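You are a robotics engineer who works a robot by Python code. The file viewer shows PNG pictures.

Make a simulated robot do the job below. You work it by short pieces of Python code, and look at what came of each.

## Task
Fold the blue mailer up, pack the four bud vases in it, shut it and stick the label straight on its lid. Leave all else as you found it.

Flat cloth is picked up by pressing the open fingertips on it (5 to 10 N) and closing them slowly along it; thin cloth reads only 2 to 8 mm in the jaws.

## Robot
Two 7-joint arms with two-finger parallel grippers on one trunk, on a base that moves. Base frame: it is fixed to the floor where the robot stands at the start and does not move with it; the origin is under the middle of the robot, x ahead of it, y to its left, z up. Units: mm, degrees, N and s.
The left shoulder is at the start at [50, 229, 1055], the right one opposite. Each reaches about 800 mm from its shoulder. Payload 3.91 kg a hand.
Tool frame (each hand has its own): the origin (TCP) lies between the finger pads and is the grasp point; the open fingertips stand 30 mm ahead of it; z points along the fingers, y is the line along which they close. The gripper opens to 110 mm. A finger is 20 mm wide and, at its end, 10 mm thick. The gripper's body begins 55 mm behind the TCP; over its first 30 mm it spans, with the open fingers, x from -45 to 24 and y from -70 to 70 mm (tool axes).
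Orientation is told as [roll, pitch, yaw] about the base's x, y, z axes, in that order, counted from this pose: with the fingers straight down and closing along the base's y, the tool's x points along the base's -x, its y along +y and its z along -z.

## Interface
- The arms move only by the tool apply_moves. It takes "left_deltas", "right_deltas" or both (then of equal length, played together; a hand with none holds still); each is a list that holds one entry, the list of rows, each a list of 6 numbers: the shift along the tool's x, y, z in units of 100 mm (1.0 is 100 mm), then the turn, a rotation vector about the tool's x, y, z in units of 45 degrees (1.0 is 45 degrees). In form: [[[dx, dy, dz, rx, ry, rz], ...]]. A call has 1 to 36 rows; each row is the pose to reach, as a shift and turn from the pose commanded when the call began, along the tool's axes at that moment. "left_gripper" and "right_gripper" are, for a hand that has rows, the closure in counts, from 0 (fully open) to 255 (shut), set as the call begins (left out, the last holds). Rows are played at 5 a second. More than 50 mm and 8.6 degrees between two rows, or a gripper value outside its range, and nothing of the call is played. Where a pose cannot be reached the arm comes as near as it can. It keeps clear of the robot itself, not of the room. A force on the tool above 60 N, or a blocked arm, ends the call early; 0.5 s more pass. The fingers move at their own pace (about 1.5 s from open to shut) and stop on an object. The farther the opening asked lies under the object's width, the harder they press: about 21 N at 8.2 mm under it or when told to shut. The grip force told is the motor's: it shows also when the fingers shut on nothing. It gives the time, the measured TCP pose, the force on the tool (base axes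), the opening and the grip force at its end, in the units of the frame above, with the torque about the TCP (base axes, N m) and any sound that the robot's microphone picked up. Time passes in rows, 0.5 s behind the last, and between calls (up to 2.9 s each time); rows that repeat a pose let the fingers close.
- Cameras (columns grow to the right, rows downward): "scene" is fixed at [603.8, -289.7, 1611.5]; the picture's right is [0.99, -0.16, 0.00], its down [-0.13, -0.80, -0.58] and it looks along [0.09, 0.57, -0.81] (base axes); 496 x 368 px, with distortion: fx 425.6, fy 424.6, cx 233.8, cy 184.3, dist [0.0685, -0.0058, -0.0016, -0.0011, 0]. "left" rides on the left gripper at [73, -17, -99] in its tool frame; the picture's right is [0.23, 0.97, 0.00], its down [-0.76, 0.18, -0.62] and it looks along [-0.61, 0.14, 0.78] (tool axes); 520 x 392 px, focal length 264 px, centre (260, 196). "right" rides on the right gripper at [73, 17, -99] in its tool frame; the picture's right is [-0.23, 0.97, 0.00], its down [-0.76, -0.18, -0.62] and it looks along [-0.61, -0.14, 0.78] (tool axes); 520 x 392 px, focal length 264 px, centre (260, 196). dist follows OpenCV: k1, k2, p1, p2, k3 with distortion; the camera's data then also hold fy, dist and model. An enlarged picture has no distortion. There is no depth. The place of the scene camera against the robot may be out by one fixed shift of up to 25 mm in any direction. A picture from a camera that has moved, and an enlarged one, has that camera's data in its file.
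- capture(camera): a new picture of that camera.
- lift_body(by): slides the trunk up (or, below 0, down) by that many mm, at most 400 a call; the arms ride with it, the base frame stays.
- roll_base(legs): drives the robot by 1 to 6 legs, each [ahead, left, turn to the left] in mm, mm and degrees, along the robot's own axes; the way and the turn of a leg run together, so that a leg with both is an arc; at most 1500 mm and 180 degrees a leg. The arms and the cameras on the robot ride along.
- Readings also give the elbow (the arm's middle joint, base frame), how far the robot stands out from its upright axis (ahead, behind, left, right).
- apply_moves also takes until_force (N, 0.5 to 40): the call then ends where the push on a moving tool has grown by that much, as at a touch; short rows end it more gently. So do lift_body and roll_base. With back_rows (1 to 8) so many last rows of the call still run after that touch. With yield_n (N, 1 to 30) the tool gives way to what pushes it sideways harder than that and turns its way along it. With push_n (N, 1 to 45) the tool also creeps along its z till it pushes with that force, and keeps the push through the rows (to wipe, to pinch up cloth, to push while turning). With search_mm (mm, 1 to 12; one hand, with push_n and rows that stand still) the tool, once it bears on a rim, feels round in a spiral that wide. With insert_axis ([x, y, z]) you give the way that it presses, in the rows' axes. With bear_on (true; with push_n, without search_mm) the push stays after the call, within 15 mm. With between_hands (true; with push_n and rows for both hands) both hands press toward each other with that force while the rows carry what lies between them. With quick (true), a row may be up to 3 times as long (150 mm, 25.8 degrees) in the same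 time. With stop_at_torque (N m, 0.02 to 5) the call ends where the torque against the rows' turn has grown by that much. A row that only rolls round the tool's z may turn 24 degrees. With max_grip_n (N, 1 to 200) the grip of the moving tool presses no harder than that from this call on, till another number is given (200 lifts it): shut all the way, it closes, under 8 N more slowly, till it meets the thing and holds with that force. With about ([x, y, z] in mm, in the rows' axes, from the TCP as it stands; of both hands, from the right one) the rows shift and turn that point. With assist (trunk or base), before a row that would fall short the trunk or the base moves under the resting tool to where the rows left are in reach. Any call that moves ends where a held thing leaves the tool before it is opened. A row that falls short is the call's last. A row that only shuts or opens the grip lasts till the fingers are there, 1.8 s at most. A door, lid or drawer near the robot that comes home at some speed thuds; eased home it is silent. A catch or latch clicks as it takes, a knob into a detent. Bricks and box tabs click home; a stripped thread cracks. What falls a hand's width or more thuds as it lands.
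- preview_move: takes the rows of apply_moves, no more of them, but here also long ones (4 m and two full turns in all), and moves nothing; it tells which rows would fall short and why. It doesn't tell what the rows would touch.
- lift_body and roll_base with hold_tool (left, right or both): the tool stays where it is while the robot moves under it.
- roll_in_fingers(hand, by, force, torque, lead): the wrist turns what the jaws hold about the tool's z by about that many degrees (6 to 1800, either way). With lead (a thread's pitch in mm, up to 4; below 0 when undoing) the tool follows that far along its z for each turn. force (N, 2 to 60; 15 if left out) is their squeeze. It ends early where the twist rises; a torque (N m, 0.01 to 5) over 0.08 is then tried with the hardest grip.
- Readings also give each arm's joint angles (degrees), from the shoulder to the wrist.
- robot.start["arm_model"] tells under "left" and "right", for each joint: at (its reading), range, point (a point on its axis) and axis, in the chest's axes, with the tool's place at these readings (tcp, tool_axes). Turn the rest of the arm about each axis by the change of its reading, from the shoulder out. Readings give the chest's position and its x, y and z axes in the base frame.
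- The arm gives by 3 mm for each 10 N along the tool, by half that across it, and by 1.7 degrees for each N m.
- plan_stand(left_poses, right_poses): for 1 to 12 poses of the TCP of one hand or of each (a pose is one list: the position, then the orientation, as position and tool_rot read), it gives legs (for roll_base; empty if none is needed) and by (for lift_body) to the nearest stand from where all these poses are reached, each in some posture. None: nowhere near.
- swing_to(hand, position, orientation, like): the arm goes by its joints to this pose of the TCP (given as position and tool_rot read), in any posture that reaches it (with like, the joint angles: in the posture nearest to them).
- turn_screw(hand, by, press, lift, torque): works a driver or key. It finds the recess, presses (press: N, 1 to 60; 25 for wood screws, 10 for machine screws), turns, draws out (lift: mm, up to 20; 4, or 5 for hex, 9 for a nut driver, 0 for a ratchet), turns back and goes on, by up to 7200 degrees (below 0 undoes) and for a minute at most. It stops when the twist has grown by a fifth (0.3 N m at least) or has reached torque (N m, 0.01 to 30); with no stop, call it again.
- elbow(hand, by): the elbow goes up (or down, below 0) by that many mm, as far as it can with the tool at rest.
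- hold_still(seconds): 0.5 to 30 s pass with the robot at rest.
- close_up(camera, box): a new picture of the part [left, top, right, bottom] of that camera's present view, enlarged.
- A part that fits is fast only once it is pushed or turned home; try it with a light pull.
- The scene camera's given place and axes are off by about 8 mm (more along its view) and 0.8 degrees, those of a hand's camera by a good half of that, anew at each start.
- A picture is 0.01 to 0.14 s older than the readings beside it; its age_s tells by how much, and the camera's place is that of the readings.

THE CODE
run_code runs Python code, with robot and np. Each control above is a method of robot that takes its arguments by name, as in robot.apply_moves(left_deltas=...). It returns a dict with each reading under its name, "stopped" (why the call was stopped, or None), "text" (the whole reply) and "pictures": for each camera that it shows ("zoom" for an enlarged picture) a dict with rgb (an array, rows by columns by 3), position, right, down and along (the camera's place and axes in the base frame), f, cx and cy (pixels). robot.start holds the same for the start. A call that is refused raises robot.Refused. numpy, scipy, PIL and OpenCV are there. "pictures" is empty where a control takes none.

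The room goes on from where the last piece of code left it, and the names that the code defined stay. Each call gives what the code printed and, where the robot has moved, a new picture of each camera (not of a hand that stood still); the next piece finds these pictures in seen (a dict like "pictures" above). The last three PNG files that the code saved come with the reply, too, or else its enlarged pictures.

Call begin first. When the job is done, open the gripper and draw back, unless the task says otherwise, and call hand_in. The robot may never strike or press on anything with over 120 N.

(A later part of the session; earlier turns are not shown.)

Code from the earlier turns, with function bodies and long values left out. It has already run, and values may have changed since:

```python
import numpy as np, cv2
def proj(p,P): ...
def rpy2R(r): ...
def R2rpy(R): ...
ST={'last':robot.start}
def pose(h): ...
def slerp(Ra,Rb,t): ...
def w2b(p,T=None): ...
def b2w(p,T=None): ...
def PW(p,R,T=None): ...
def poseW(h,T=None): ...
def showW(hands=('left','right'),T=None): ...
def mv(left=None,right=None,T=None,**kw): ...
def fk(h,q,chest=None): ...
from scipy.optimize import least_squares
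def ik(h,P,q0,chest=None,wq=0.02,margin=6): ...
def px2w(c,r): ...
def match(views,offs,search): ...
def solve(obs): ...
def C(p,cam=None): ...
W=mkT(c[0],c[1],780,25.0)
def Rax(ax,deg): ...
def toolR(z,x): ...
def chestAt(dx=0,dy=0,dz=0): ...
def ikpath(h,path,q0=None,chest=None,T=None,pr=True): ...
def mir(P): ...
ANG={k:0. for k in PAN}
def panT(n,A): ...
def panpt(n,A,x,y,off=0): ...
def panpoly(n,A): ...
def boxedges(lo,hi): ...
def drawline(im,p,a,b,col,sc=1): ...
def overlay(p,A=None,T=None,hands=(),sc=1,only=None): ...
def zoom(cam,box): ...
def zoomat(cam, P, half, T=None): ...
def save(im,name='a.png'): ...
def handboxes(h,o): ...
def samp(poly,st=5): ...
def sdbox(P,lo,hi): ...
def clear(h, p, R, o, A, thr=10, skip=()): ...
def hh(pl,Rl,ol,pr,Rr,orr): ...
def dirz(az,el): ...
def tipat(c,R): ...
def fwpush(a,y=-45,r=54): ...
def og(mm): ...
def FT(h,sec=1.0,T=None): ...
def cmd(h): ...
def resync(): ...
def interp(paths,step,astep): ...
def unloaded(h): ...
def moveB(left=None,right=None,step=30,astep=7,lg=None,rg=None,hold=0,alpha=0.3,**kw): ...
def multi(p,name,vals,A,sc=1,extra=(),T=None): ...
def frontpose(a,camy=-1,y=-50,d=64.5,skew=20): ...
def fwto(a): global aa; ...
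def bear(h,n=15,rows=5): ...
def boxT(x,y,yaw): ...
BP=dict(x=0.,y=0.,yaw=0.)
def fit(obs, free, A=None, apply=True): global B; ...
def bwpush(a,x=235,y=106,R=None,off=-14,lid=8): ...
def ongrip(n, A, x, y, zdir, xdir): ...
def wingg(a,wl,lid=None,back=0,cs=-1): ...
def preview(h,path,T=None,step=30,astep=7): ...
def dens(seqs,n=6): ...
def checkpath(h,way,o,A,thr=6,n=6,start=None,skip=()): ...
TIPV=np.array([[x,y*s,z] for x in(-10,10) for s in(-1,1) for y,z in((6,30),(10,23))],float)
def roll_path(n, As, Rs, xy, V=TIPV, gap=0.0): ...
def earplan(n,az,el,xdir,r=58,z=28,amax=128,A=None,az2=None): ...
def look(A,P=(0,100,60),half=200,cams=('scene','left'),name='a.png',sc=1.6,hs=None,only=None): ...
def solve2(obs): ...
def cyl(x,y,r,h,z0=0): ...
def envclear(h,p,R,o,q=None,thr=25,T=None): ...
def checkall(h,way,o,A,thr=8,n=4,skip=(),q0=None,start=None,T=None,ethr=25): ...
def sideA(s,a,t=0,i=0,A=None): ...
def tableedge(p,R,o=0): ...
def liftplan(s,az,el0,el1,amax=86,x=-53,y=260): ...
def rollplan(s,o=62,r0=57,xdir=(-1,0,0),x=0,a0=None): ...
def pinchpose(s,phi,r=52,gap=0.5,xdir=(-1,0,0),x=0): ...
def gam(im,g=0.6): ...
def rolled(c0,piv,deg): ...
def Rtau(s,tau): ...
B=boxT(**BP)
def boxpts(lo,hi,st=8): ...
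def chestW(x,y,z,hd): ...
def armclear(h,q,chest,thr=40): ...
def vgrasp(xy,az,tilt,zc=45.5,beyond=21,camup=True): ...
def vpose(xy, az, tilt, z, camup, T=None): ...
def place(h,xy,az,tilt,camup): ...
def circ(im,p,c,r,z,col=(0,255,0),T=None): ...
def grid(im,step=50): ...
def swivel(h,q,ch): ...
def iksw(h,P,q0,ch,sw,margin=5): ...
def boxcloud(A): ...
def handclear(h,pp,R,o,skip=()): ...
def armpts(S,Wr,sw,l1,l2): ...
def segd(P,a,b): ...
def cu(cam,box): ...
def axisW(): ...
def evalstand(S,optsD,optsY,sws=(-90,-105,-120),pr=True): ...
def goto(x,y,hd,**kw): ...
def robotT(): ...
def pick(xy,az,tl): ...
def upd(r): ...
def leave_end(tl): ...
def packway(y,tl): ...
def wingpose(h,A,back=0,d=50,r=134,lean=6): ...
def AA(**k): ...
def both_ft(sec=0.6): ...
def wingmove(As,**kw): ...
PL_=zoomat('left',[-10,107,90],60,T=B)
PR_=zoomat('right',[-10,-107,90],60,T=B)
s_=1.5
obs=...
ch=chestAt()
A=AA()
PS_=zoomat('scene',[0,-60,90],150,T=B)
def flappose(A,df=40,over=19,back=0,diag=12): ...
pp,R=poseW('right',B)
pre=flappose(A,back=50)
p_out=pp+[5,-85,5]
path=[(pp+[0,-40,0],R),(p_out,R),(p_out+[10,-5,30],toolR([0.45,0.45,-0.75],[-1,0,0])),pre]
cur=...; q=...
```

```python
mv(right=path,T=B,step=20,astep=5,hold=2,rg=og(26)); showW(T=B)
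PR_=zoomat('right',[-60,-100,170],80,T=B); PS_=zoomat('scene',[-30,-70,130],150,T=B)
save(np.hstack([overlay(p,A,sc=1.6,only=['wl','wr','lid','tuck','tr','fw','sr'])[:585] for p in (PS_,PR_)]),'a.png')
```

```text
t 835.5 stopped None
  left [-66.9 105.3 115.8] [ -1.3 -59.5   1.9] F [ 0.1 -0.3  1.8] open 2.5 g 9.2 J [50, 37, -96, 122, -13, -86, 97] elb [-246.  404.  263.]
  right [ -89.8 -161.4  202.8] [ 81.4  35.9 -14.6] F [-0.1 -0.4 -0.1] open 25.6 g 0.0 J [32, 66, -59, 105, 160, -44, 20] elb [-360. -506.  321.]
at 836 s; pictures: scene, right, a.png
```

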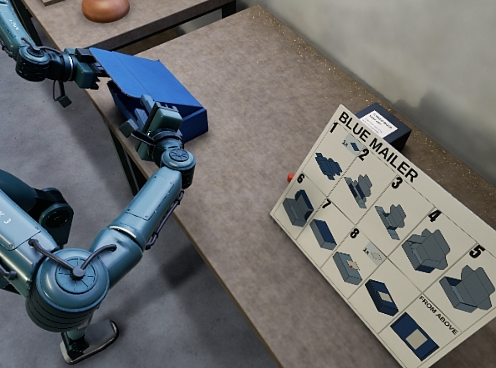

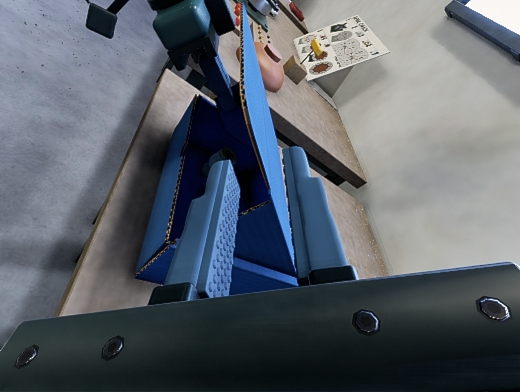

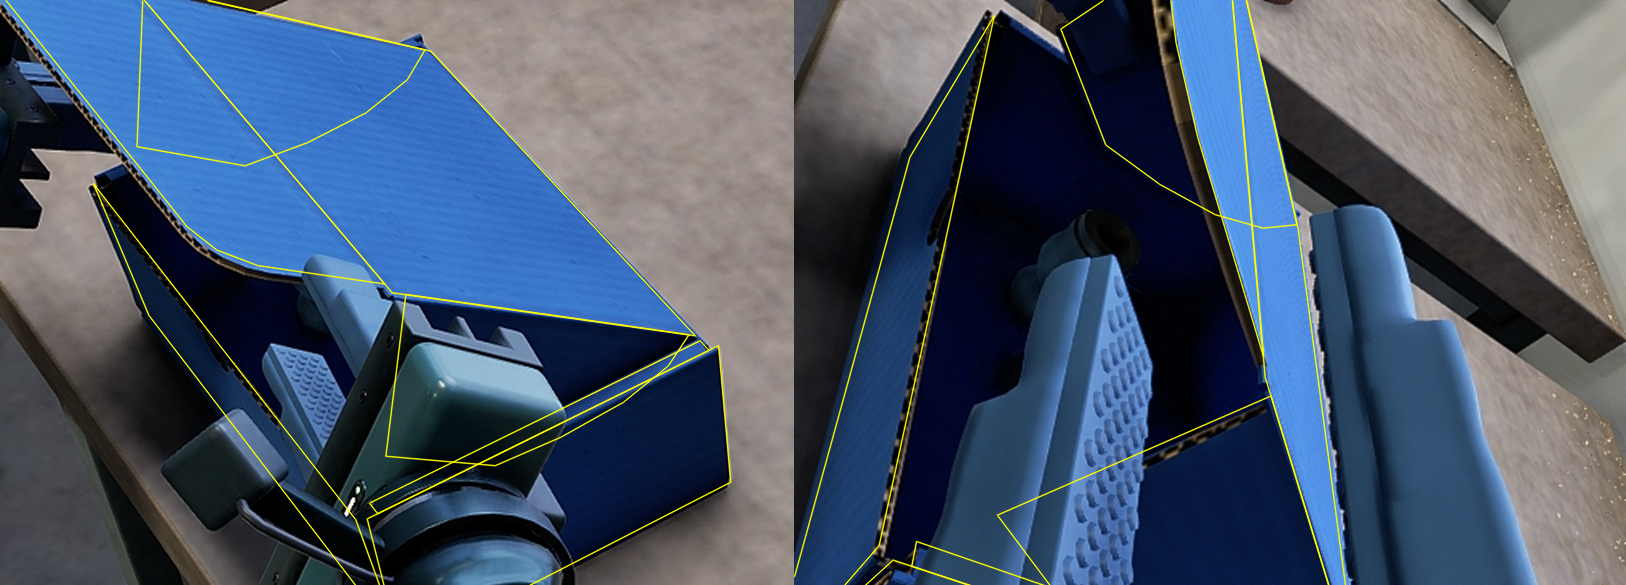

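```python
r=mv(right=[flappose(A)],T=B,step=8,hold=1,until_force=3); print(r['stopped'])
mv(right=[flappose(A)],T=B,rg=255,hold=6,max_grip_n=10); print(both_ft(),ST['last']['right_opening'])
if 1.5<ST['last']['right_opening']<4:
    pp,R=b2w(cmd('left')[0],B),B[:3,:3].T@cmd('left')[1]
    mv(left=[(pp,R)],T=B,lg=og(14),hold=5); print(both_ft())
    mv(left=[(pp-42*R[:,2]+[0,1,0],R)],T=B,step=8,hold=1); print(both_ft())
    pp,R=poseW('left',B)
    mv(left=[(pp+[-15,95,5],R)],T=B,step=18,hold=1); print(both_ft())
showW(T=B)
```

```text
None
{'left': (array([0.7, 0.3, 2. ]), array([ 0.07, -0.07,  0.03])), 'right': (array([-0.1, -0.1, -0. ]), array([-0.05,  0.06,  0.06]))} 2.3
{'left': (array([-0. , -0.1, -0.2]), array([-0.01,  0.  , -0.01])), 'right': (array([ 0.1, -0. ,  0. ]), array([-0.02,  0.06, -0.03]))}
{'left': (array([-0.1,  0.1, -0.2]), array([0.03, 0.01, 0.  ])), 'right': (array([0.4, 0.1, 0.3]), array([-0.02, -0.04,  0.03]))}
{'left': (array([ 0.2,  0. , -0.1]), array([ 0.  , -0.01,  0.04])), 'right': (array([-0.2, -0.2,  0.7]), array([-0.01, -0.  ,  0.03]))}
t 847.8 stopped None
  left [-118.9  203.1  141.9] [ -1.2 -59.5   2. ] F [-0.5 -0.3 -1.1] open 13.3 g 0.0 J [49, 60, -100, 138, -19, -81, 99] elb [-314.  488.  315.]
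  right [ -81.7 -110.5  195.5] [ 81.   35.8 -14.8] F [ 0.7 -0.4  0.8] open 2.3 g 11.2 J [28, 56, -52, 106, 145, -39, 32] elb [-348. -478.  275.]
at 848 s; pictures: scene, right, left
```

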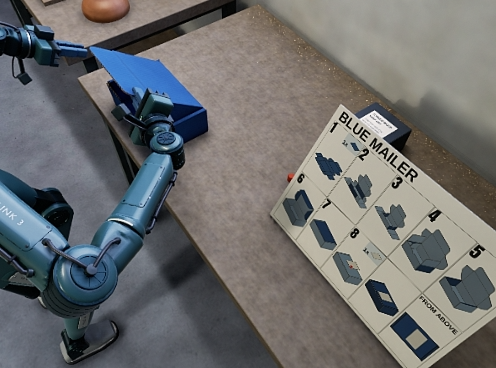

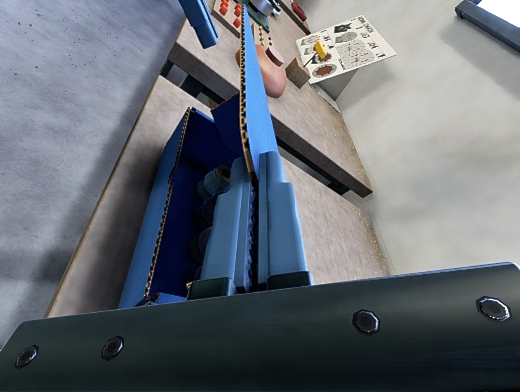

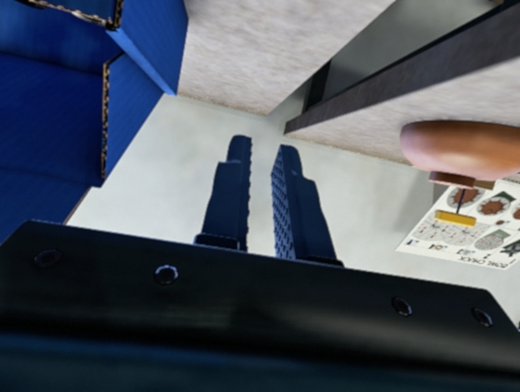

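```python
for t0 in (0,25,50):
    r=mv(right=[flappose(AA(tuck=t)) for t in np.arange(t0+2.5,t0+25.1,2.5)],T=B,step=8,astep=3.2,hold=1); print(t0+25,FT('right',0.6),r['stopped'])
    if np.linalg.norm(r['right_force'])>6: break
showW(T=B); A=AA(tuck=t0+25)
PR_=zoomat('right',[-60,-100,130],80,T=B); PS_=zoomat('scene',[-30,-70,130],150,T=B)
save(np.hstack([overlay(p,A,sc=1.6,only=['wl','wr','lid','tuck','tr','fw','sr'])[:585] for p in (PS_,PR_)]),'a.png')
```

```text
25 (array([-1.04,  0.63,  0.28]), array([-0.123,  0.234,  0.02 ])) None
50 (array([-0.32, -0.  ,  0.04]), array([-0.004,  0.134,  0.   ])) None
75 (array([ 0.06, -0.05,  0.18]), array([-0.178,  0.281,  0.   ])) None
t 857.6 stopped None
  left [-118.7  203.   141.7] [ -1.2 -59.5   1.9] F [-0.5  0.   0. ] open 13.3 g 0.1 J [49, 60, -100, 138, -19, -81, 99] elb [-314.  488.  315.]
  right [ -81.9 -111.   139.9] [ 98.7 -37.  -14.9] F [ 0.1 -0.2 -0.3] open 4.1 g 11.3 J [8, 35, -27, 89, 138, -60, -51] elb [-392. -396.  178.]
at 858 s; pictures: scene, right, a.png
```

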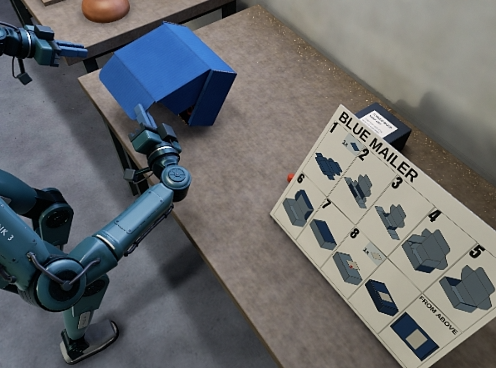

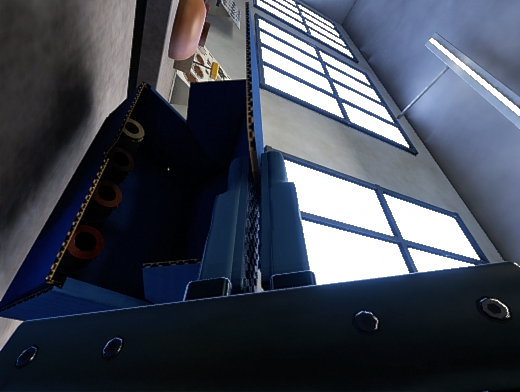

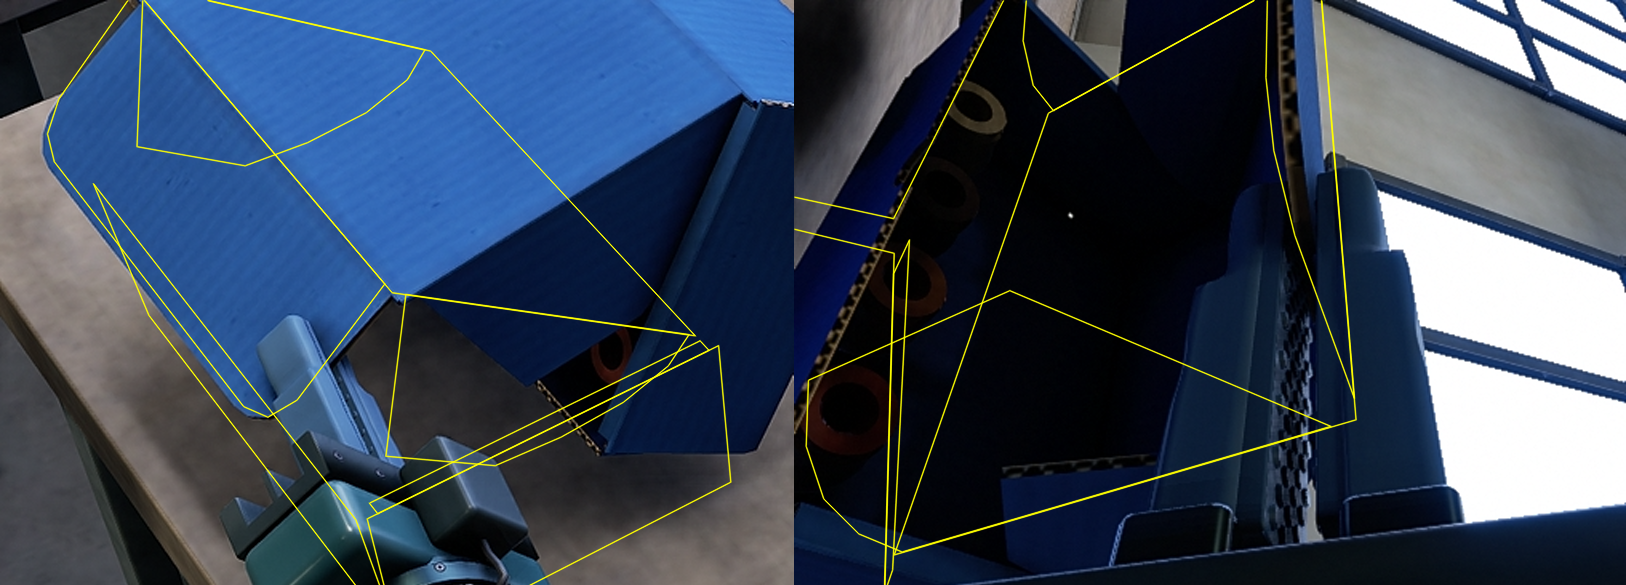

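```python
PS_=zoom('scene',[85,5,255,131]); PR_=zoom('right',[0,60,300,286]); PL0=robot.capture(camera='left')['pictures']['left']; PL0['cam']='left'; PL0=C(PL0)
def bright(im,g=0.55): return (255*(np.asarray(im)/255.)**g).astype(np.uint8)
save(cv2.resize(bright(PS_['rgb'],0.8),None,fx=2,fy=2,interpolation=cv2.INTER_CUBIC),'a.png')
save(np.hstack([cv2.resize(bright(p['rgb'],g),None,fx=1.7,fy=1.7,interpolation=cv2.INTER_CUBIC)[:660] for p,g in ((PR_,0.45),(PL0,0.7))]),'b.png')
print(FT('right',2.0))
```

```text
(array([-0.07,  0.03, -0.02]), array([-0.219,  0.289,  0.04 ]))
at 860 s; pictures: scene, a.png, b.png
```

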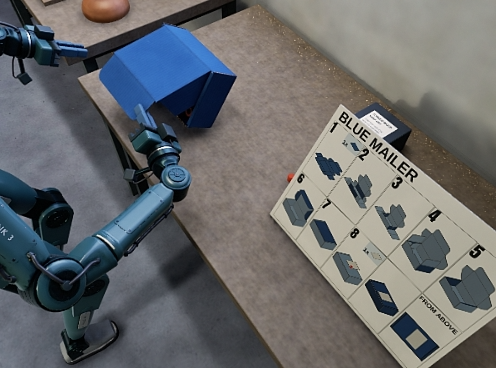

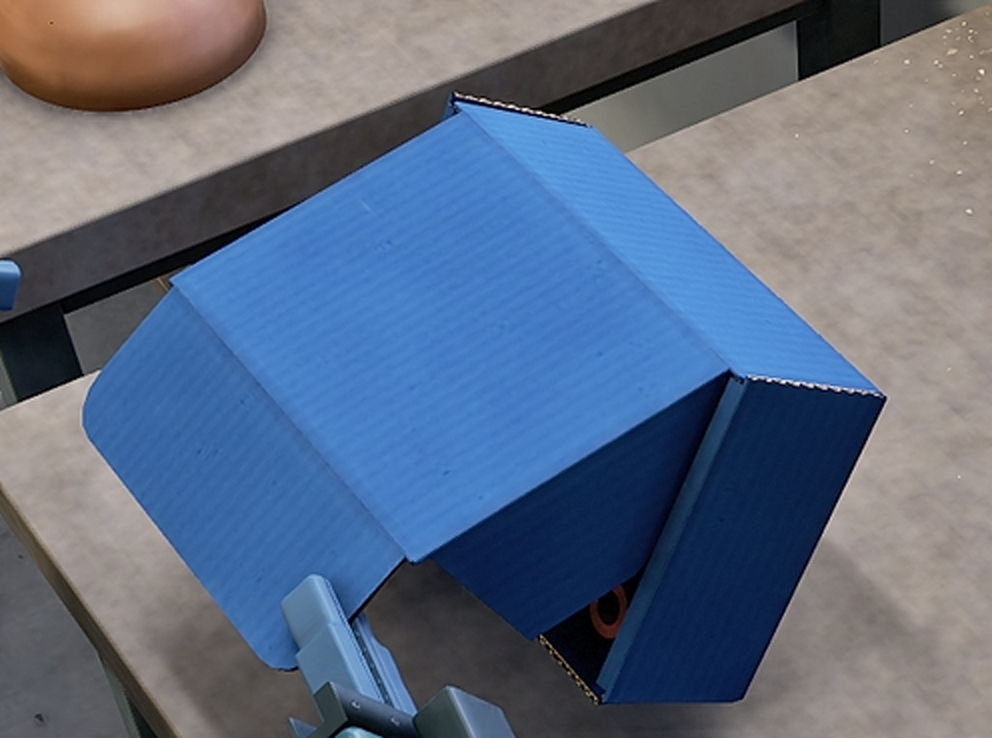

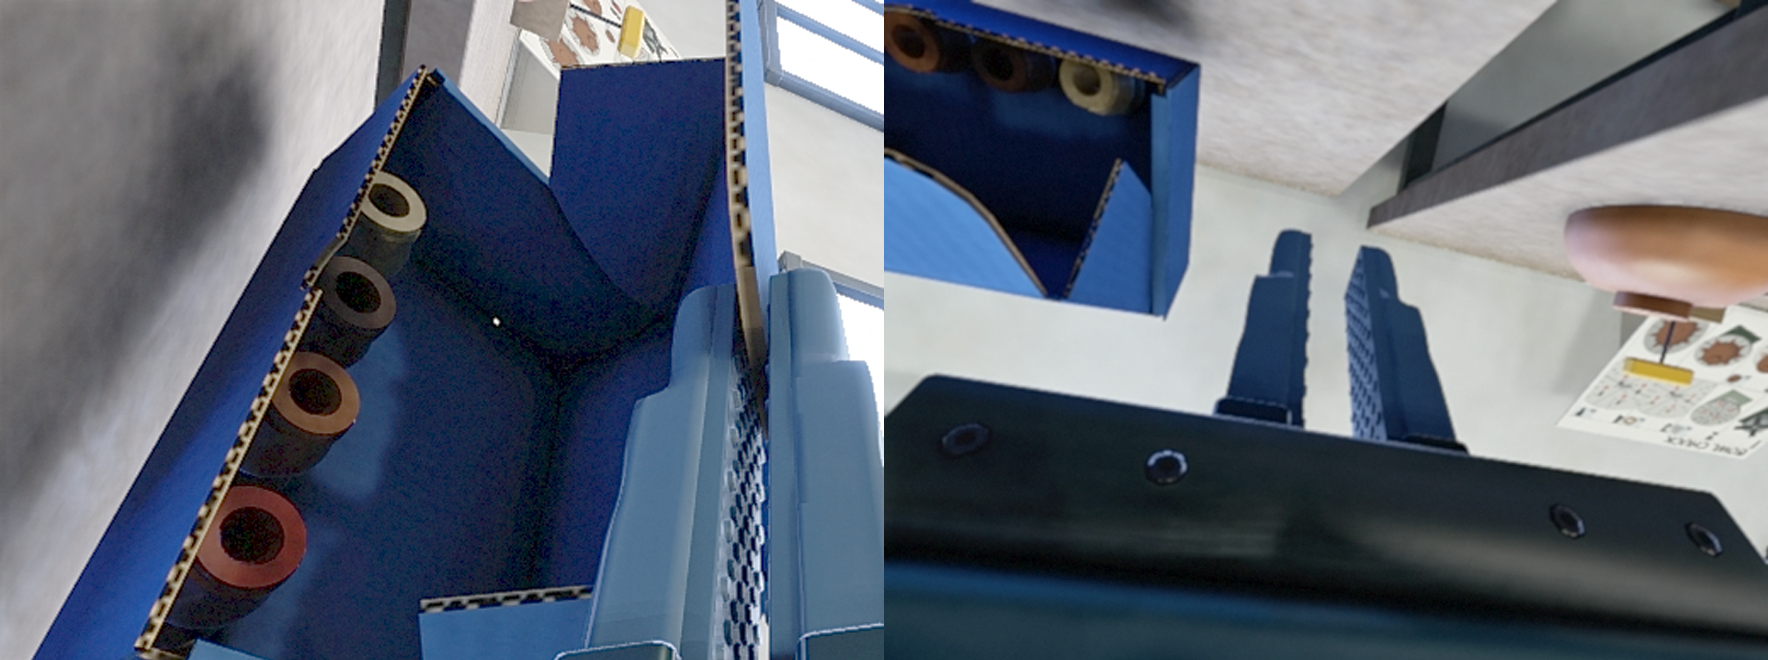

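```python
for t0 in (75,60,45):
    r=mv(right=[flappose(AA(tuck=t)) for t in np.arange(t0-1.5,t0-15.1,-1.5)],T=B,step=8,astep=3.2,hold=1); print(t0-15,FT('right',0.6),r['stopped'],r['right_opening'])
    if np.linalg.norm(r['right_force'])>6: break
showW(T=B); A=AA(tuck=t0-15)
PR_=zoomat('right',[-60,-50,100],110,T=B); PS_=zoomat('scene',[0,-50,100],180,T=B)
save(np.hstack([overlay(p,A,sc=1.6,only=['wl','wr','lid','tuck','tr','fw','sr'])[:585] for p in (PS_,PR_)]),'a.png')
```

```text
60 (array([-0.17, -0.26,  0.35]), array([-0.046,  0.187, -0.02 ])) None 2.5
45 (array([0.24, 0.18, 0.11]), array([ 0.072, -0.011, -0.03 ])) None 2.3
30 (array([-0.05, -0.52,  1.48]), array([ 0.014, -0.161, -0.04 ])) None 2.6
t 869.2 stopped None
  left [-119.   203.   141.9] [ -1.2 -59.5   2. ] F [-0.1 -0.  -0.3] open 13.3 g 0.1 J [49, 60, -100, 138, -19, -81, 99] elb [-317.  491.  316.]
  right [ -91.9 -111.7  174.6] [ 89.    6.4 -12.1] F [0.2 0.2 1.2] open 2.6 g 9.8 J [13, 50, -38, 104, 143, -43, -4] elb [-381. -452.  229.]
at 869 s; pictures: scene, right, a.png
```

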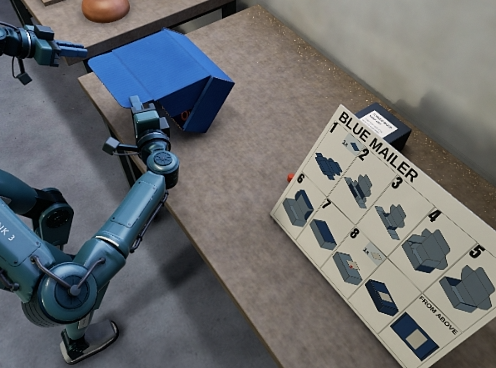

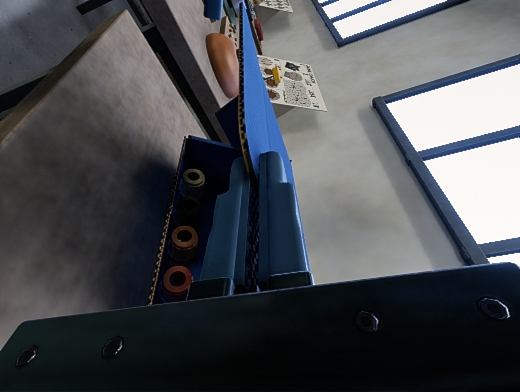

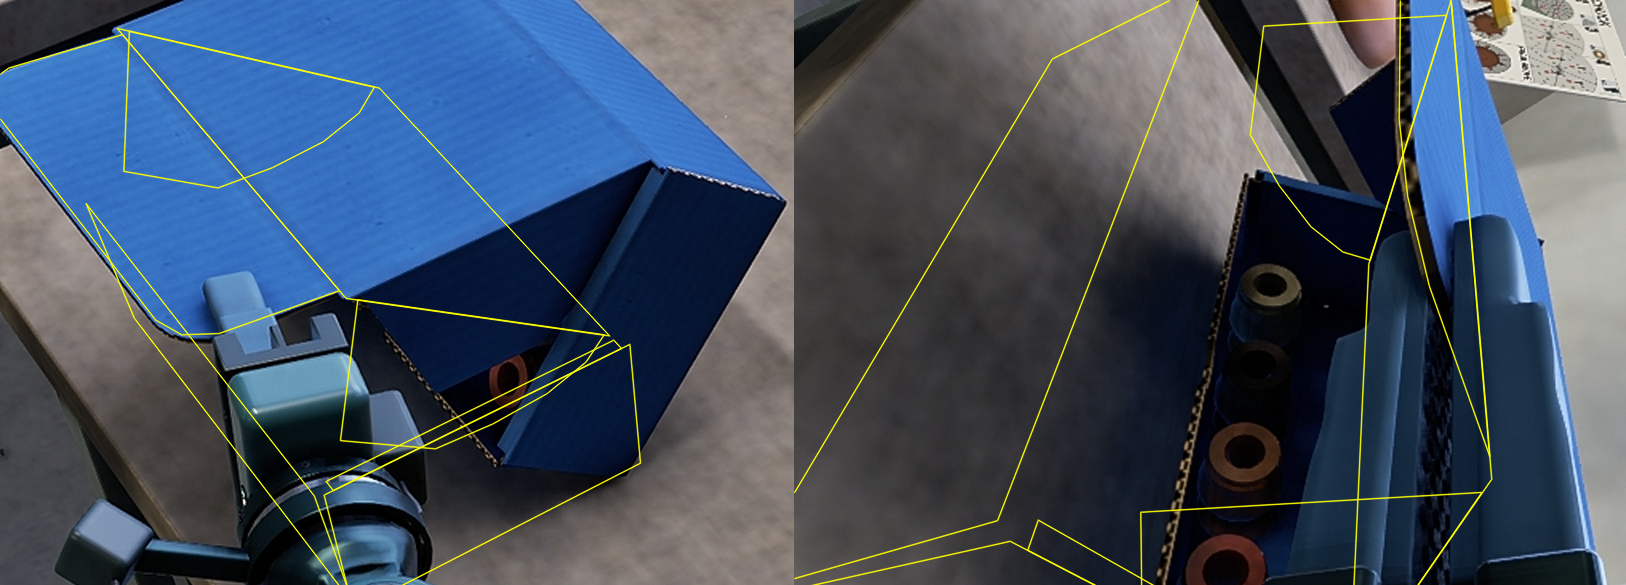

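```python
def pitchT(x,y,yaw,pitch,z=0):
    # tray pitched about its front bottom edge (back up)
    T=boxT(x=x,y=y,yaw=yaw); R=Rax('y',-pitch); c=np.array([-78.,0,0]); M=np.eye(4); M[:3,:3]=R; M[:3,3]=c-R@c+[0,0,z]; return T@M
s_=1.6
obs=[(PS_,(664/s_,167/s_),'sr',(78.5,-196.7)),(PS_,(787/s_,203/s_),'sr',(78.5,-117.8)),(PS_,(502/s_,464/s_),'sr',(-78.5,-196.7)),(PS_,(628/s_,474/s_),'sr',(-78.5,-117.8)),
     (PS_,(653/s_,160/s_),'lid',(154.7,-107)),(PS_,(347/s_,298/s_),'lid',(304.2,-107)),(PS_,(113/s_,31/s_),'lid',(304.2,107)),(PS_,(438/s_,392/s_),'wr',(273,-176)),
     (PR_,((1249-793.6)/s_,174/s_),'sl',(-78.5,196.7)),(PR_,((1331-793.6)/s_,106/s_),'wl',(273,176))]
def fitP(obs,x0,fixz=False):
    def f(x):
        T=pitchT(*x[:5]); a=AA(lid=x[5],bw=x[6]); res=[]
        for p,uv,n,xy in obs:
            P=w2b(panpt(n,a,*xy),T); res+=list((proj(p,P)-np.array(uv))/p['f']*np.linalg.norm(P-p['position']))
        return np.r_[res,0.02*(x-x0),(10 if fixz else 0)*x[4]]
    s=least_squares(f,x0); print(s.x.round(1),np.linalg.norm(s.fun[:2*len(obs)].reshape(-1,2),axis=1).round(1)); return s.x
x0=np.array([150,-13,0,35,0,52,90.]); xs=fitP(obs,x0); xs=fitP(obs,x0,True)
Tp=pitchT(*xs[:5]); a=AA(lid=xs[5],bw=xs[6]); pp,R=pose('right')
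Tl=Tp@panT('lid',a); print('hand in lid frame',b2w(pp,Tl).round(1),(Tl[:3,:3].T@R).round(2))
```

```text
[170.6 -15.6   0.7  52.   -0.9  37.1  89.9] [1.6 2.4 1.8 2.4 0.8 0.5 1.4 2.8 0.8 2.9]
[170.2 -16.4   0.7  51.9  -0.   37.1  89.9] [1.7 2.5 1.8 2.5 0.9 0.7 1.5 2.6 1.1 2.6]
hand in lid frame [ 348.6 -105.2    0.5] [[ 0.97 -0.1  -0.22]
 [ 0.22 -0.01  0.98]
 [-0.1  -1.    0.01]]
at 869 s; pictures: none, as the robot has not moved
```

```python
P0,R0_=cmd('right'); Trel=np.linalg.inv(Tp)@np.r_[np.c_[R0_,P0],[[0,0,0,1]]]
def atpitch(pt):
    M=pitchT(xs[0],xs[1],xs[2],pt)@Trel; return b2w(M[:3,3]),W[:3,:3].T@M[:3,:3]
ikpath('right',[atpitch(p_) for p_ in (52,40,30,20,10,0)])
for p0 in (52,39,26):
    r=mv(right=[atpitch(p_) for p_ in np.arange(p0-1,p0-13.1,-1)],step=8,astep=3,hold=1); print(p0-13,FT('right',0.6,T=W),r['stopped'],r['right_opening'])
    if np.linalg.norm(r['right_force'])>5: break
showW(('right',))
PS_=zoomat('scene',[150,-50,100],200); PR_=zoomat('right',[120,-20,60],140)
save(np.hstack([overlay(p,a,T=pitchT(xs[0],xs[1],xs[2],p0-13),sc=1.6,only=['wl','wr','lid','tr','fw','sr'])[:585] for p in (PS_,PR_)]),'a.png')
```

```text
[ -67 -125  174] [ 13  50 -38 103 143 -43  -3] err 0.0 elb [-357. -467.  232.] wr [-107. -311.  178.]
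   [ -28 -124  204] [ 25  50 -44 100 142 -43  16] err 0.0 elb [-318. -469.  251.] wr [ -65. -310.  216.]
   [  10 -124  221] [ 36  49 -49  94 141 -46  31] err 0.0 elb [-283. -462.  265.] wr [ -25. -310.  241.]
   [  49 -123  233] [ 45  45 -53  85 141 -50  42] err 0.0 elb [-249. -446.  277.] wr [  19. -309.  258.]
   [  90 -123  237] [ 53  39 -57  72 141 -57  52] err 0.0 elb [-213. -421.  289.] wr [  65. -308.  268.]
   [ 132 -122  234] [ 60  31 -60  55 142 -65  58] err 0.0 elb [-178. -383.  303.] wr [ 112. -308.  269.]
39 (array([ 0.56,  0.47, -0.37]), array([-0.037, -0.104, -0.01 ])) None 2.6
26 (array([-0.09,  0.33,  0.89]), array([ 0.029, -0.08 ,  0.03 ])) None 2.6
13 (array([ 0.41, -0.  , -0.78]), array([ 0.013,  0.027, -0.06 ])) None 2.6
t 880.0 stopped None
  right [  78.3 -122.8  236. ] [ 77.3  44.3 -17.4] F [-0.4 -0.3 -0.3] open 2.6 g 9.3 J [50, 41, -56, 76, 141, -54, 49] elb [-223. -432.  287.]
at 880 s; pictures: scene, right, a.png
```

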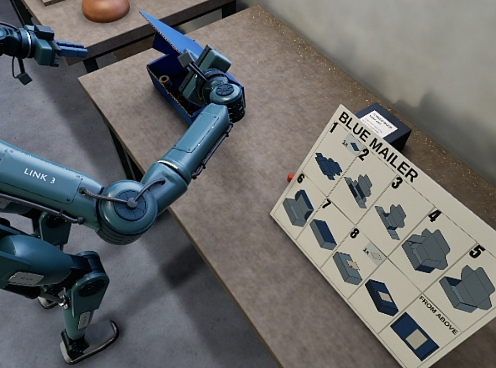

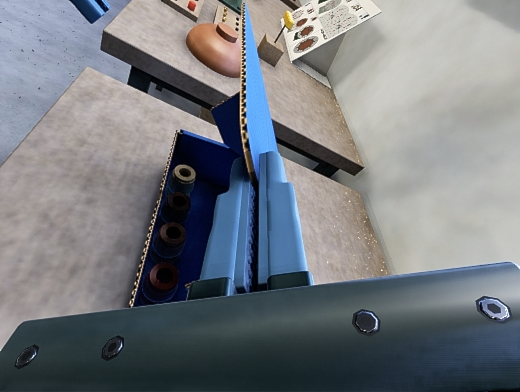

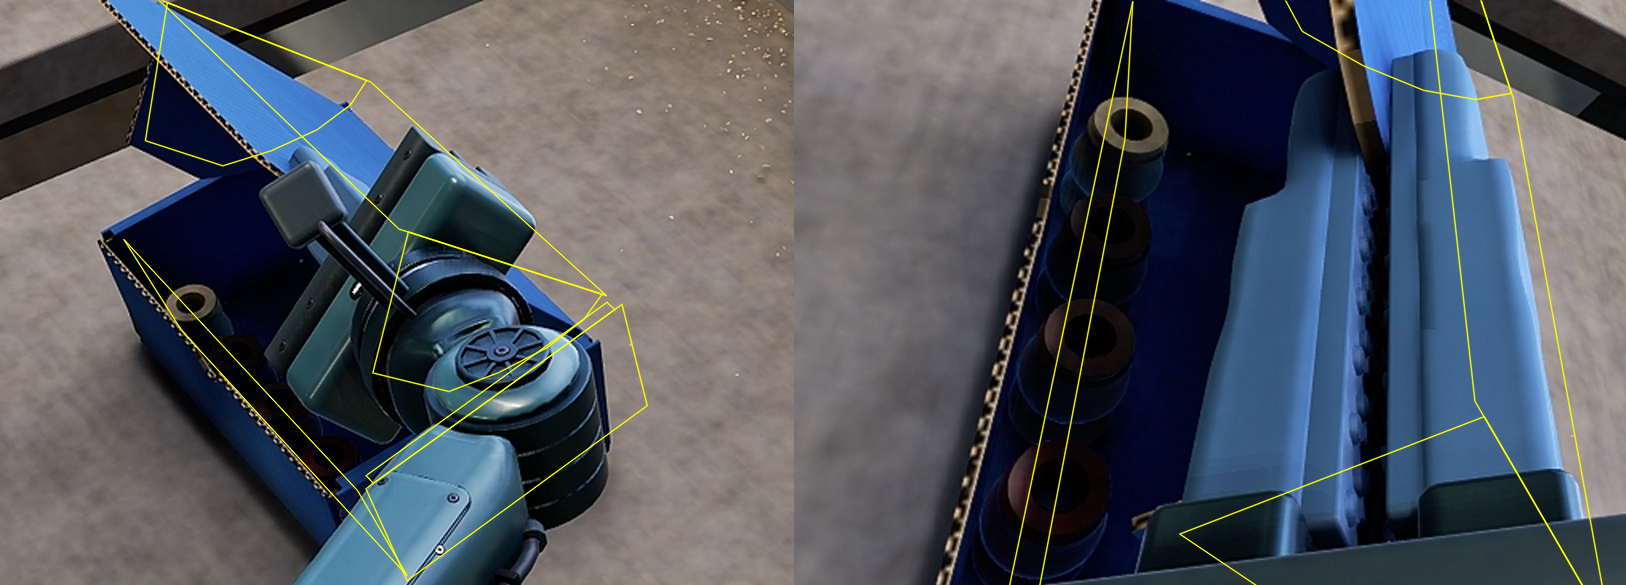

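```python
obs=[(PS_,(101/s_,238/s_),'sl',(-78.5,196.7)),(PS_,(135/s_,333/s_),'sl',(-78.5,117.8)),(PS_,(597/s_,342/s_),'sr',(78.5,-196.7)),(PS_,(610/s_,445/s_),'sr',(78.5,-117.8)),
     (PS_,(347/s_,101/s_),'sl',(78.5,196.7)),(PS_,(333/s_,500/s_),'sr',(-78.5,-196.7)),(PS_,(129/s_,143/s_),'wl',(273,176))]
xs2=fitP(obs,np.array([165,-13,0,3,0,40,90.]),True)
Tp=pitchT(*xs2[:5]); a=AA(lid=xs2[5],bw=xs2[6]); pp,R=pose('right'); Tl=Tp@panT('lid',a); print('hand in lid frame',b2w(pp,Tl).round(1),(Tl[:3,:3].T@R).round(2))
print(FT('right',2,T=W))
PS_=zoomat('scene',[160,-20,80],190)
save(np.hstack([cv2.resize(bright(PS_['rgb'],0.7),None,fx=1.8,fy=1.8,interpolation=cv2.INTER_CUBIC),overlay(PS_,a,T=Tp,sc=1.8,only=['wl','wr','lid','tr','fw','sr','sl'])]),'a.png')
```

```text
[146.  -14.2  -0.2   6.3   0.   36.6  90.5] [2.2 5.1 1.4 1.2 0.5 2.1 0. ]
hand in lid frame [ 348.5 -108.9    2.1] [[ 0.98  0.02 -0.21]
 [ 0.21  0.01  0.98]
 [ 0.02 -1.    0.01]]
(array([ 0.39, -0.13, -0.77]), array([-0.014,  0.018, -0.05 ]))
at 882 s; pictures: scene, a.png
```

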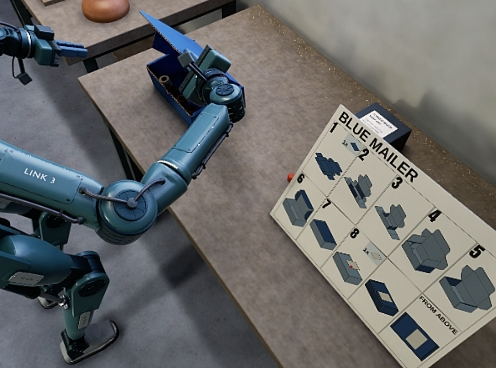

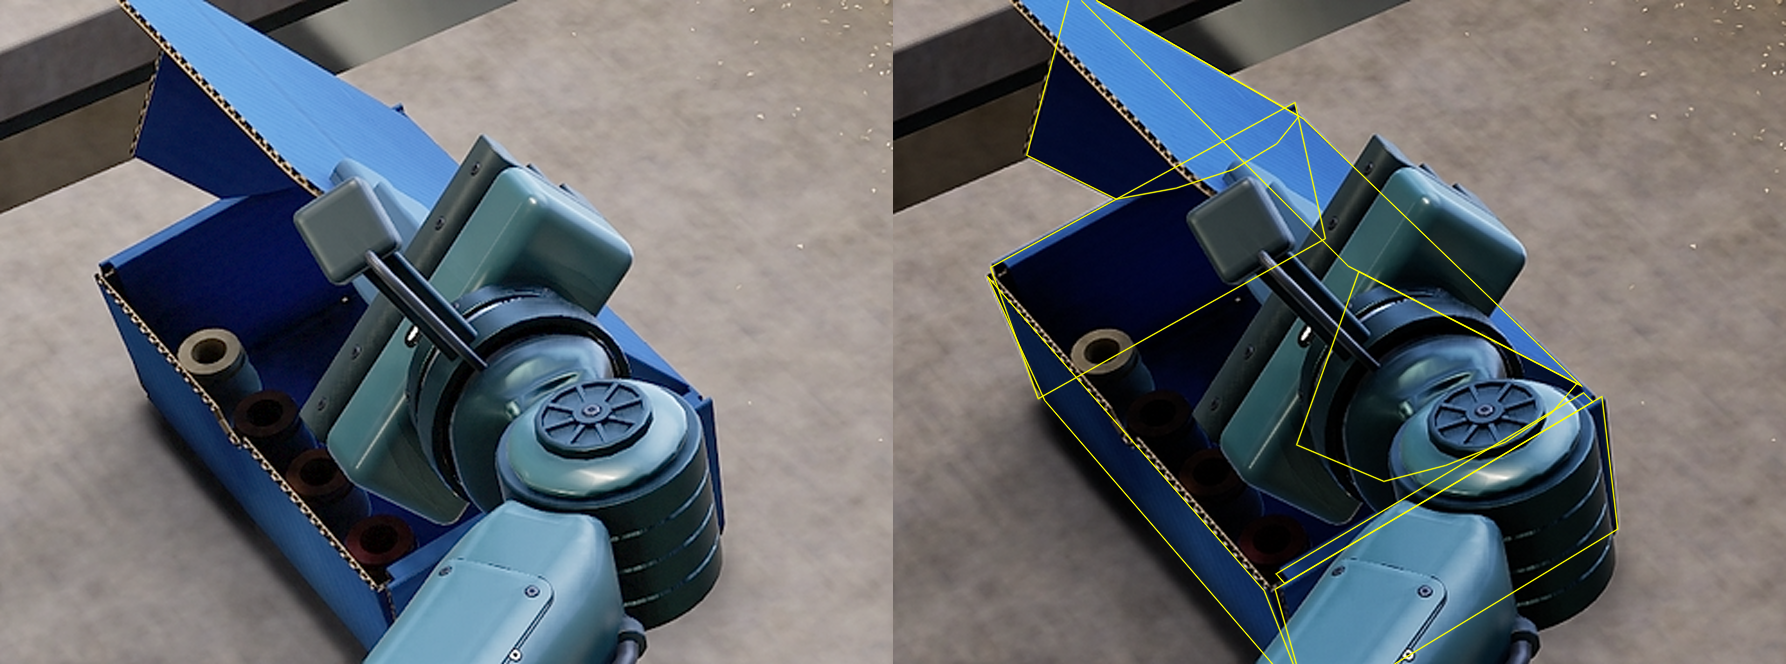

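```python
s_=1.8
obs=[(PS_,(99/s_,274/s_),'sl',(-78.5,196.7)),(PS_,(144/s_,385/s_),'sl',(-78.5,117.8)),(PS_,(709/s_,398/s_),'sr',(78.5,-196.7)),(PS_,(723/s_,529/s_),'sr',(78.5,-117.8)),
     (PS_,(399/s_,104/s_),'sl',(78.5,196.7)),(PS_,(388/s_,589/s_),'sr',(-78.5,-196.7)),(PS_,(133/s_,154/s_),'wl',(273,176))]
xs2=fitP(obs,np.array([146,-13,0,3,0,40,90.]))
Tp=pitchT(*xs2[:5]); a=AA(lid=xs2[5],bw=xs2[6]); pp,R=pose('right'); Tl=Tp@panT('lid',a); print('hand in lid frame',b2w(pp,Tl).round(1),(Tl[:3,:3].T@R).round(2))
r=mv(right=[(poseW('right')[0]+[1,0,-3],poseW('right')[1])],step=1.5,hold=1); print(FT('right',1.5,T=W))
```

```text
[148.  -10.2   0.    6.   -3.4  35.   91.5] [3.3 6.3 1.1 0.6 1.2 1.9 0. ]
hand in lid frame [ 352.9 -112.7    3.2] [[ 0.98  0.03 -0.21]
 [ 0.21  0.01  0.98]
 [ 0.03 -1.   -0.  ]]
(array([0.58, 0.02, 0.22]), array([ 0.015, -0.062, -0.04 ]))
at 884 s; pictures: scene
```

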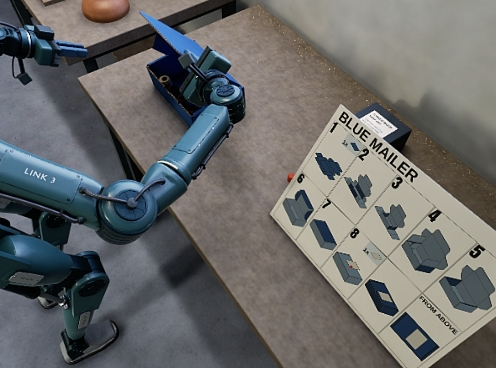

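```python
xs=np.array([146.,-13,0,6,0,36,90.5]); Tp=pitchT(*xs[:5])
P0,R0_=cmd('right'); Trel=np.linalg.inv(Tp)@np.r_[np.c_[R0_,P0],[[0,0,0,1]]]
for p0 in (6,3):
    r=mv(right=[atpitch(p_) for p_ in np.arange(p0-.5,p0-3.1,-.5)],step=8,astep=3,hold=1); print(p0-3,FT('right',1.0,T=W),r['stopped'],r['right_opening'])
PS_=zoomat('scene',[160,-20,80],190)
save(np.hstack([cv2.resize(bright(PS_['rgb'],0.7),None,fx=1.8,fy=1.8,interpolation=cv2.INTER_CUBIC),overlay(PS_,AA(lid=36,bw=90.5),T=pitchT(146,-13,0,0),sc=1.8,only=['wl','wr','lid','tr','fw','sr','sl'])]),'a.png')
```

```text
3 (array([ 0.04,  0.21, -1.2 ]), array([ 0.017,  0.036, -0.02 ])) None 2.6
0 (array([-1.45,  0.74,  2.39]), array([ 0.087, -0.074,  0.06 ])) None 2.6
at 889 s; pictures: scene, right, a.png
```

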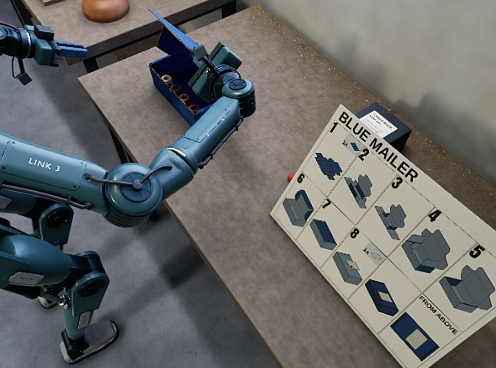

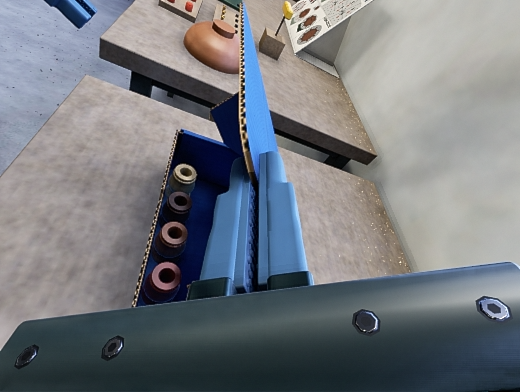

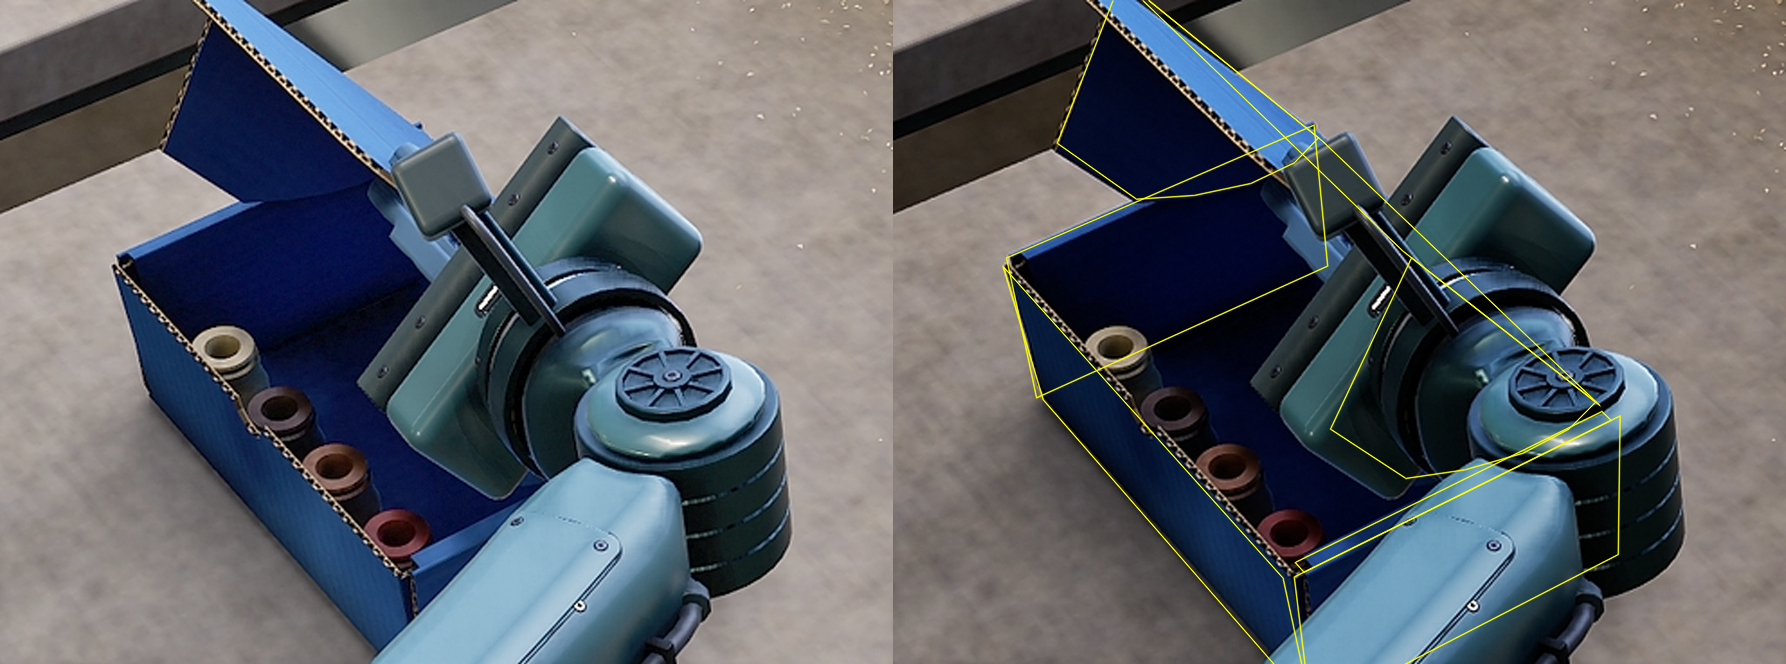

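```python
BP.update(x=148,y=-13,yaw=0); B=boxT(**BP); ANG.update(lid=36,bw=90.5,tuck=0)
obs=[(PS_,(115/s_,263/s_),'sl',(-78.5,196.7)),(PS_,(148/s_,387/s_),'sl',(-78.5,117.8)),(PS_,(419/s_,124/s_),'sl',(78.5,196.7)),(PS_,(410/s_,580/s_),'sr',(-78.5,-196.7)),(PS_,(164/s_,149/s_),'wl',(273,176))]
fit(obs,['x','y','yaw','lid'])
pp,R=poseW('right'); mv(right=[(pp+[0.5,0,1],R)],hold=2); print(FT('right',1))
r=upd(robot.roll_base(legs=[[120,0,0]],hold_tool='right')); resync(); print(axisW()); showW(T=B)
Tl=B@panT('lid',ANG); pp,R=pose('right'); print('hand in lid frame',b2w(pp,Tl).round(1),(Tl[:3,:3].T@R).round(2))
```

```text
{'x': 147.9, 'y': -13.0, 'yaw': 0.5, 'lid': 37.3} res mm [2.5 5.1 1.2 2.3 0.4]
(array([0.02, 0.26, 0.24]), array([ 0.04 , -0.008,  0.06 ]))
(array([-347.7,  -10.9,  432.5]), -0.1)
t 894.1 stopped None
  left [-118.5  202.1  142.7] [ -1.2 -59.5   1.3] F [ 0.8  0.1 -0.1] open 13.3 g 0.1 J [49, 60, -100, 138, -19, -81, 99] elb [-313.  493.  317.]
  right [ -45.6 -110.3  232.6] [ 74.8  49.8 -19.9] F [0.4 0.9 0.4] open 2.6 g 9.5 J [41, 55, -57, 101, 143, -43, 55] elb [-315. -466.  295.]
hand in lid frame [ 350.5 -110.3    3.4] [[ 0.98  0.01 -0.22]
 [ 0.22 -0.    0.98]
 [ 0.01 -1.   -0.01]]
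at 894 s; pictures: scene, left
```

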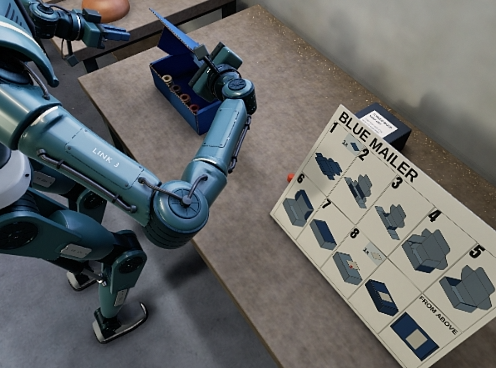

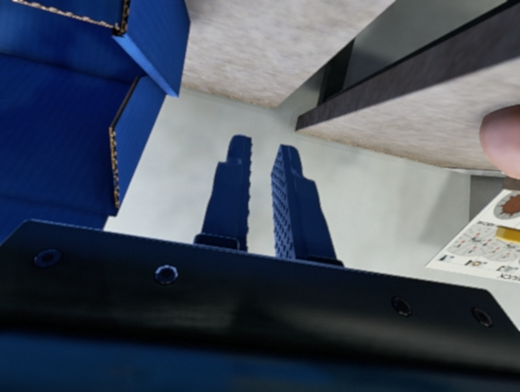

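```python
print(TIPV)
def touchpose(pt,R):
    # TCP so that the lowest part of the shut fingertips is at pt
    V=TIPV@R.T; zmin=V[:,2].min(); c=V[V[:,2]<zmin+0.7].mean(0); return np.array(pt,float)-c,R
Rh_=toolR(dirz(0,68),[-1,0,0])
hp_=touchpose((-56,114.5,81),Rh_)
way=[((-118,190,165),toolR(dirz(0,50),[-1,0,0])),(hp_[0]+[-15,10,35],Rh_),(hp_[0]+[0,0,9],Rh_)]
checkall('left',way,0,ANG,thr=15)
P0,R0_=cmd('right'); Trel=np.linalg.inv(B@panT('lid',ANG))@np.r_[np.c_[R0_,P0],[[0,0,0,1]]]
def atlid(l):
    M=panT('lid',AA(lid=l))@Trel; return M[:3,3],M[:3,:3]
ikpath('right',[atlid(l) for l in (37,25,12,0,-10,-20)],T=B)
```

```text
[[-10.  -6.  30.]
 [-10. -10.  23.]
 [-10.   6.  30.]
 [-10.  10.  23.]
 [ 10.  -6.  30.]
 [ 10. -10.  23.]
 [ 10.   6.  30.]
 [ 10.  10.  23.]]
left worst {'block:tuck': 5.7, 'tip-:wl': 1.6, 'fin-:wl': -2.6, 'wrist:tuck': 0.0, 'tip+:wl': 7.4, 'fin+:wl': 6.5, 'tip+:efl': 11.9, 'tip-:efl': 11.9, 'tip+:sl': 8.7, 'tip-:sl': 9.2, 'tip+:tl': 8.7, 'tip-:tl': 8.7, 'tip+:il': 9.2, 'tip-:il': 8.7} ik err 0.0 qmin [ 52.  37. -98. 115. -10. -86.  80.] qmax [ 66.  60. -85. 141.  47. -81.  96.]
   [ -45 -110  233] [ 41  55 -57 101 143 -43  56] err 0.0 elb [-164. -484.  295.] wr [  79. -309.  265.]
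   [ -10 -110  255] [ 51  51 -61  93 143 -49  71] err 0.0 elb [-132. -471.  309.] wr [ 121. -309.  292.]
   [  32 -110  270] [ 59  45 -64  81 144 -57  84] err 0.0 elb [ -95. -447.  321.] wr [ 172. -308.  310.]
   [  72 -110  275] [ 65  37 -67  65 146 -66  93] err 0.0 elb [ -60. -413.  332.] wr [ 221. -308.  317.]
   [ 106 -110  273] [ 70  28 -69  46 147 -76  98] err 0.0 elb [ -31. -369.  343.] wr [ 262. -308.  314.]
   [ 139 -110  264] [ 77  10 -70   8 147 -94  97] err 5.2 elb [   3. -275.  368.] wr [ 296. -307.  306.]
at 894 s; pictures: none, as the robot has not moved
```

```python
r=upd(robot.roll_base(legs=[[28,0,0]],hold_tool='both')); resync(); print(axisW())
for az,el in ((-45,40),(-60,42),(-75,45)):
    Rh_=toolR(dirz(az,el),[0,0,-1]); hp_=touchpose((-62,114.5,81),Rh_)
    way=[((-110,200,150),slerp(poseW('left',B)[1],Rh_,0.6)),(hp_[0]+[-5,15,25],Rh_),(hp_[0]+[0,0,7],Rh_)]
    print(az,el,hp_[0].round(0)); checkall('left',way,0,ANG,thr=15)
    print([clear('left',hp_[0],Rh_,0,AA(lid=l,wl=65),15,skip=('sl','tl','il','efl','fw')) for l in (25,15,5)])
```

```text
(array([-321.4,  -11.3,  432.8]), -0.1)
-45 40 [-74. 126. 108.]
left worst {'tip+:wl': 12.4, 'tip-:wl': 14.5, 'tip+:efl': 9.9, 'tip-:efl': 10.0, 'tip+:sl': 6.7, 'tip-:sl': 7.4, 'tip+:tl': 6.7, 'tip-:tl': 6.7, 'tip+:il': 7.3, 'tip-:il': 6.7, 'tip-:fw': 14.4} ik err 1.5 qmin [  48.   60. -110.  127.  -23.  -74.   62.] qmax [  71.   76. -102.  142.   11.  -31.   97.]
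[{}, {}, {}]
-60 42 [-70. 128. 109.]
left worst {'tip+:wl': 11.3, 'tip+:efl': 9.9, 'tip-:efl': 10.0, 'tip+:sl': 6.7, 'tip-:sl': 7.4, 'tip+:tl': 6.7, 'tip-:tl': 6.7, 'tip+:il': 7.3, 'tip-:il': 6.7, 'tip-:fw': 13.2} ik err 1.1 qmin [  49.   58. -130.  121.  -23.  -71.   41.] qmax [  92.   79. -103.  142.   32.  -13.   96.]
[{}, {}, {}]
-75 45 [-66. 128. 109.]
left worst {'tip+:wl': 11.3, 'tip+:efl': 9.9, 'tip-:efl': 10.0, 'fin+:wl': 10.9, 'tip+:sl': 6.8, 'tip-:sl': 7.4, 'tip+:tl': 6.8, 'tip-:tl': 6.7, 'tip+:il': 7.3, 'tip-:il': 6.7, 'tip-:fw': 12.4} ik err 1.0 qmin [  49.   55. -145.  114.  -22.  -68.  -38.] qmax [ 106.   80. -103.  142.  103.   -4.   95.]
[{}, {}, {}]
at 895 s; pictures: scene
```

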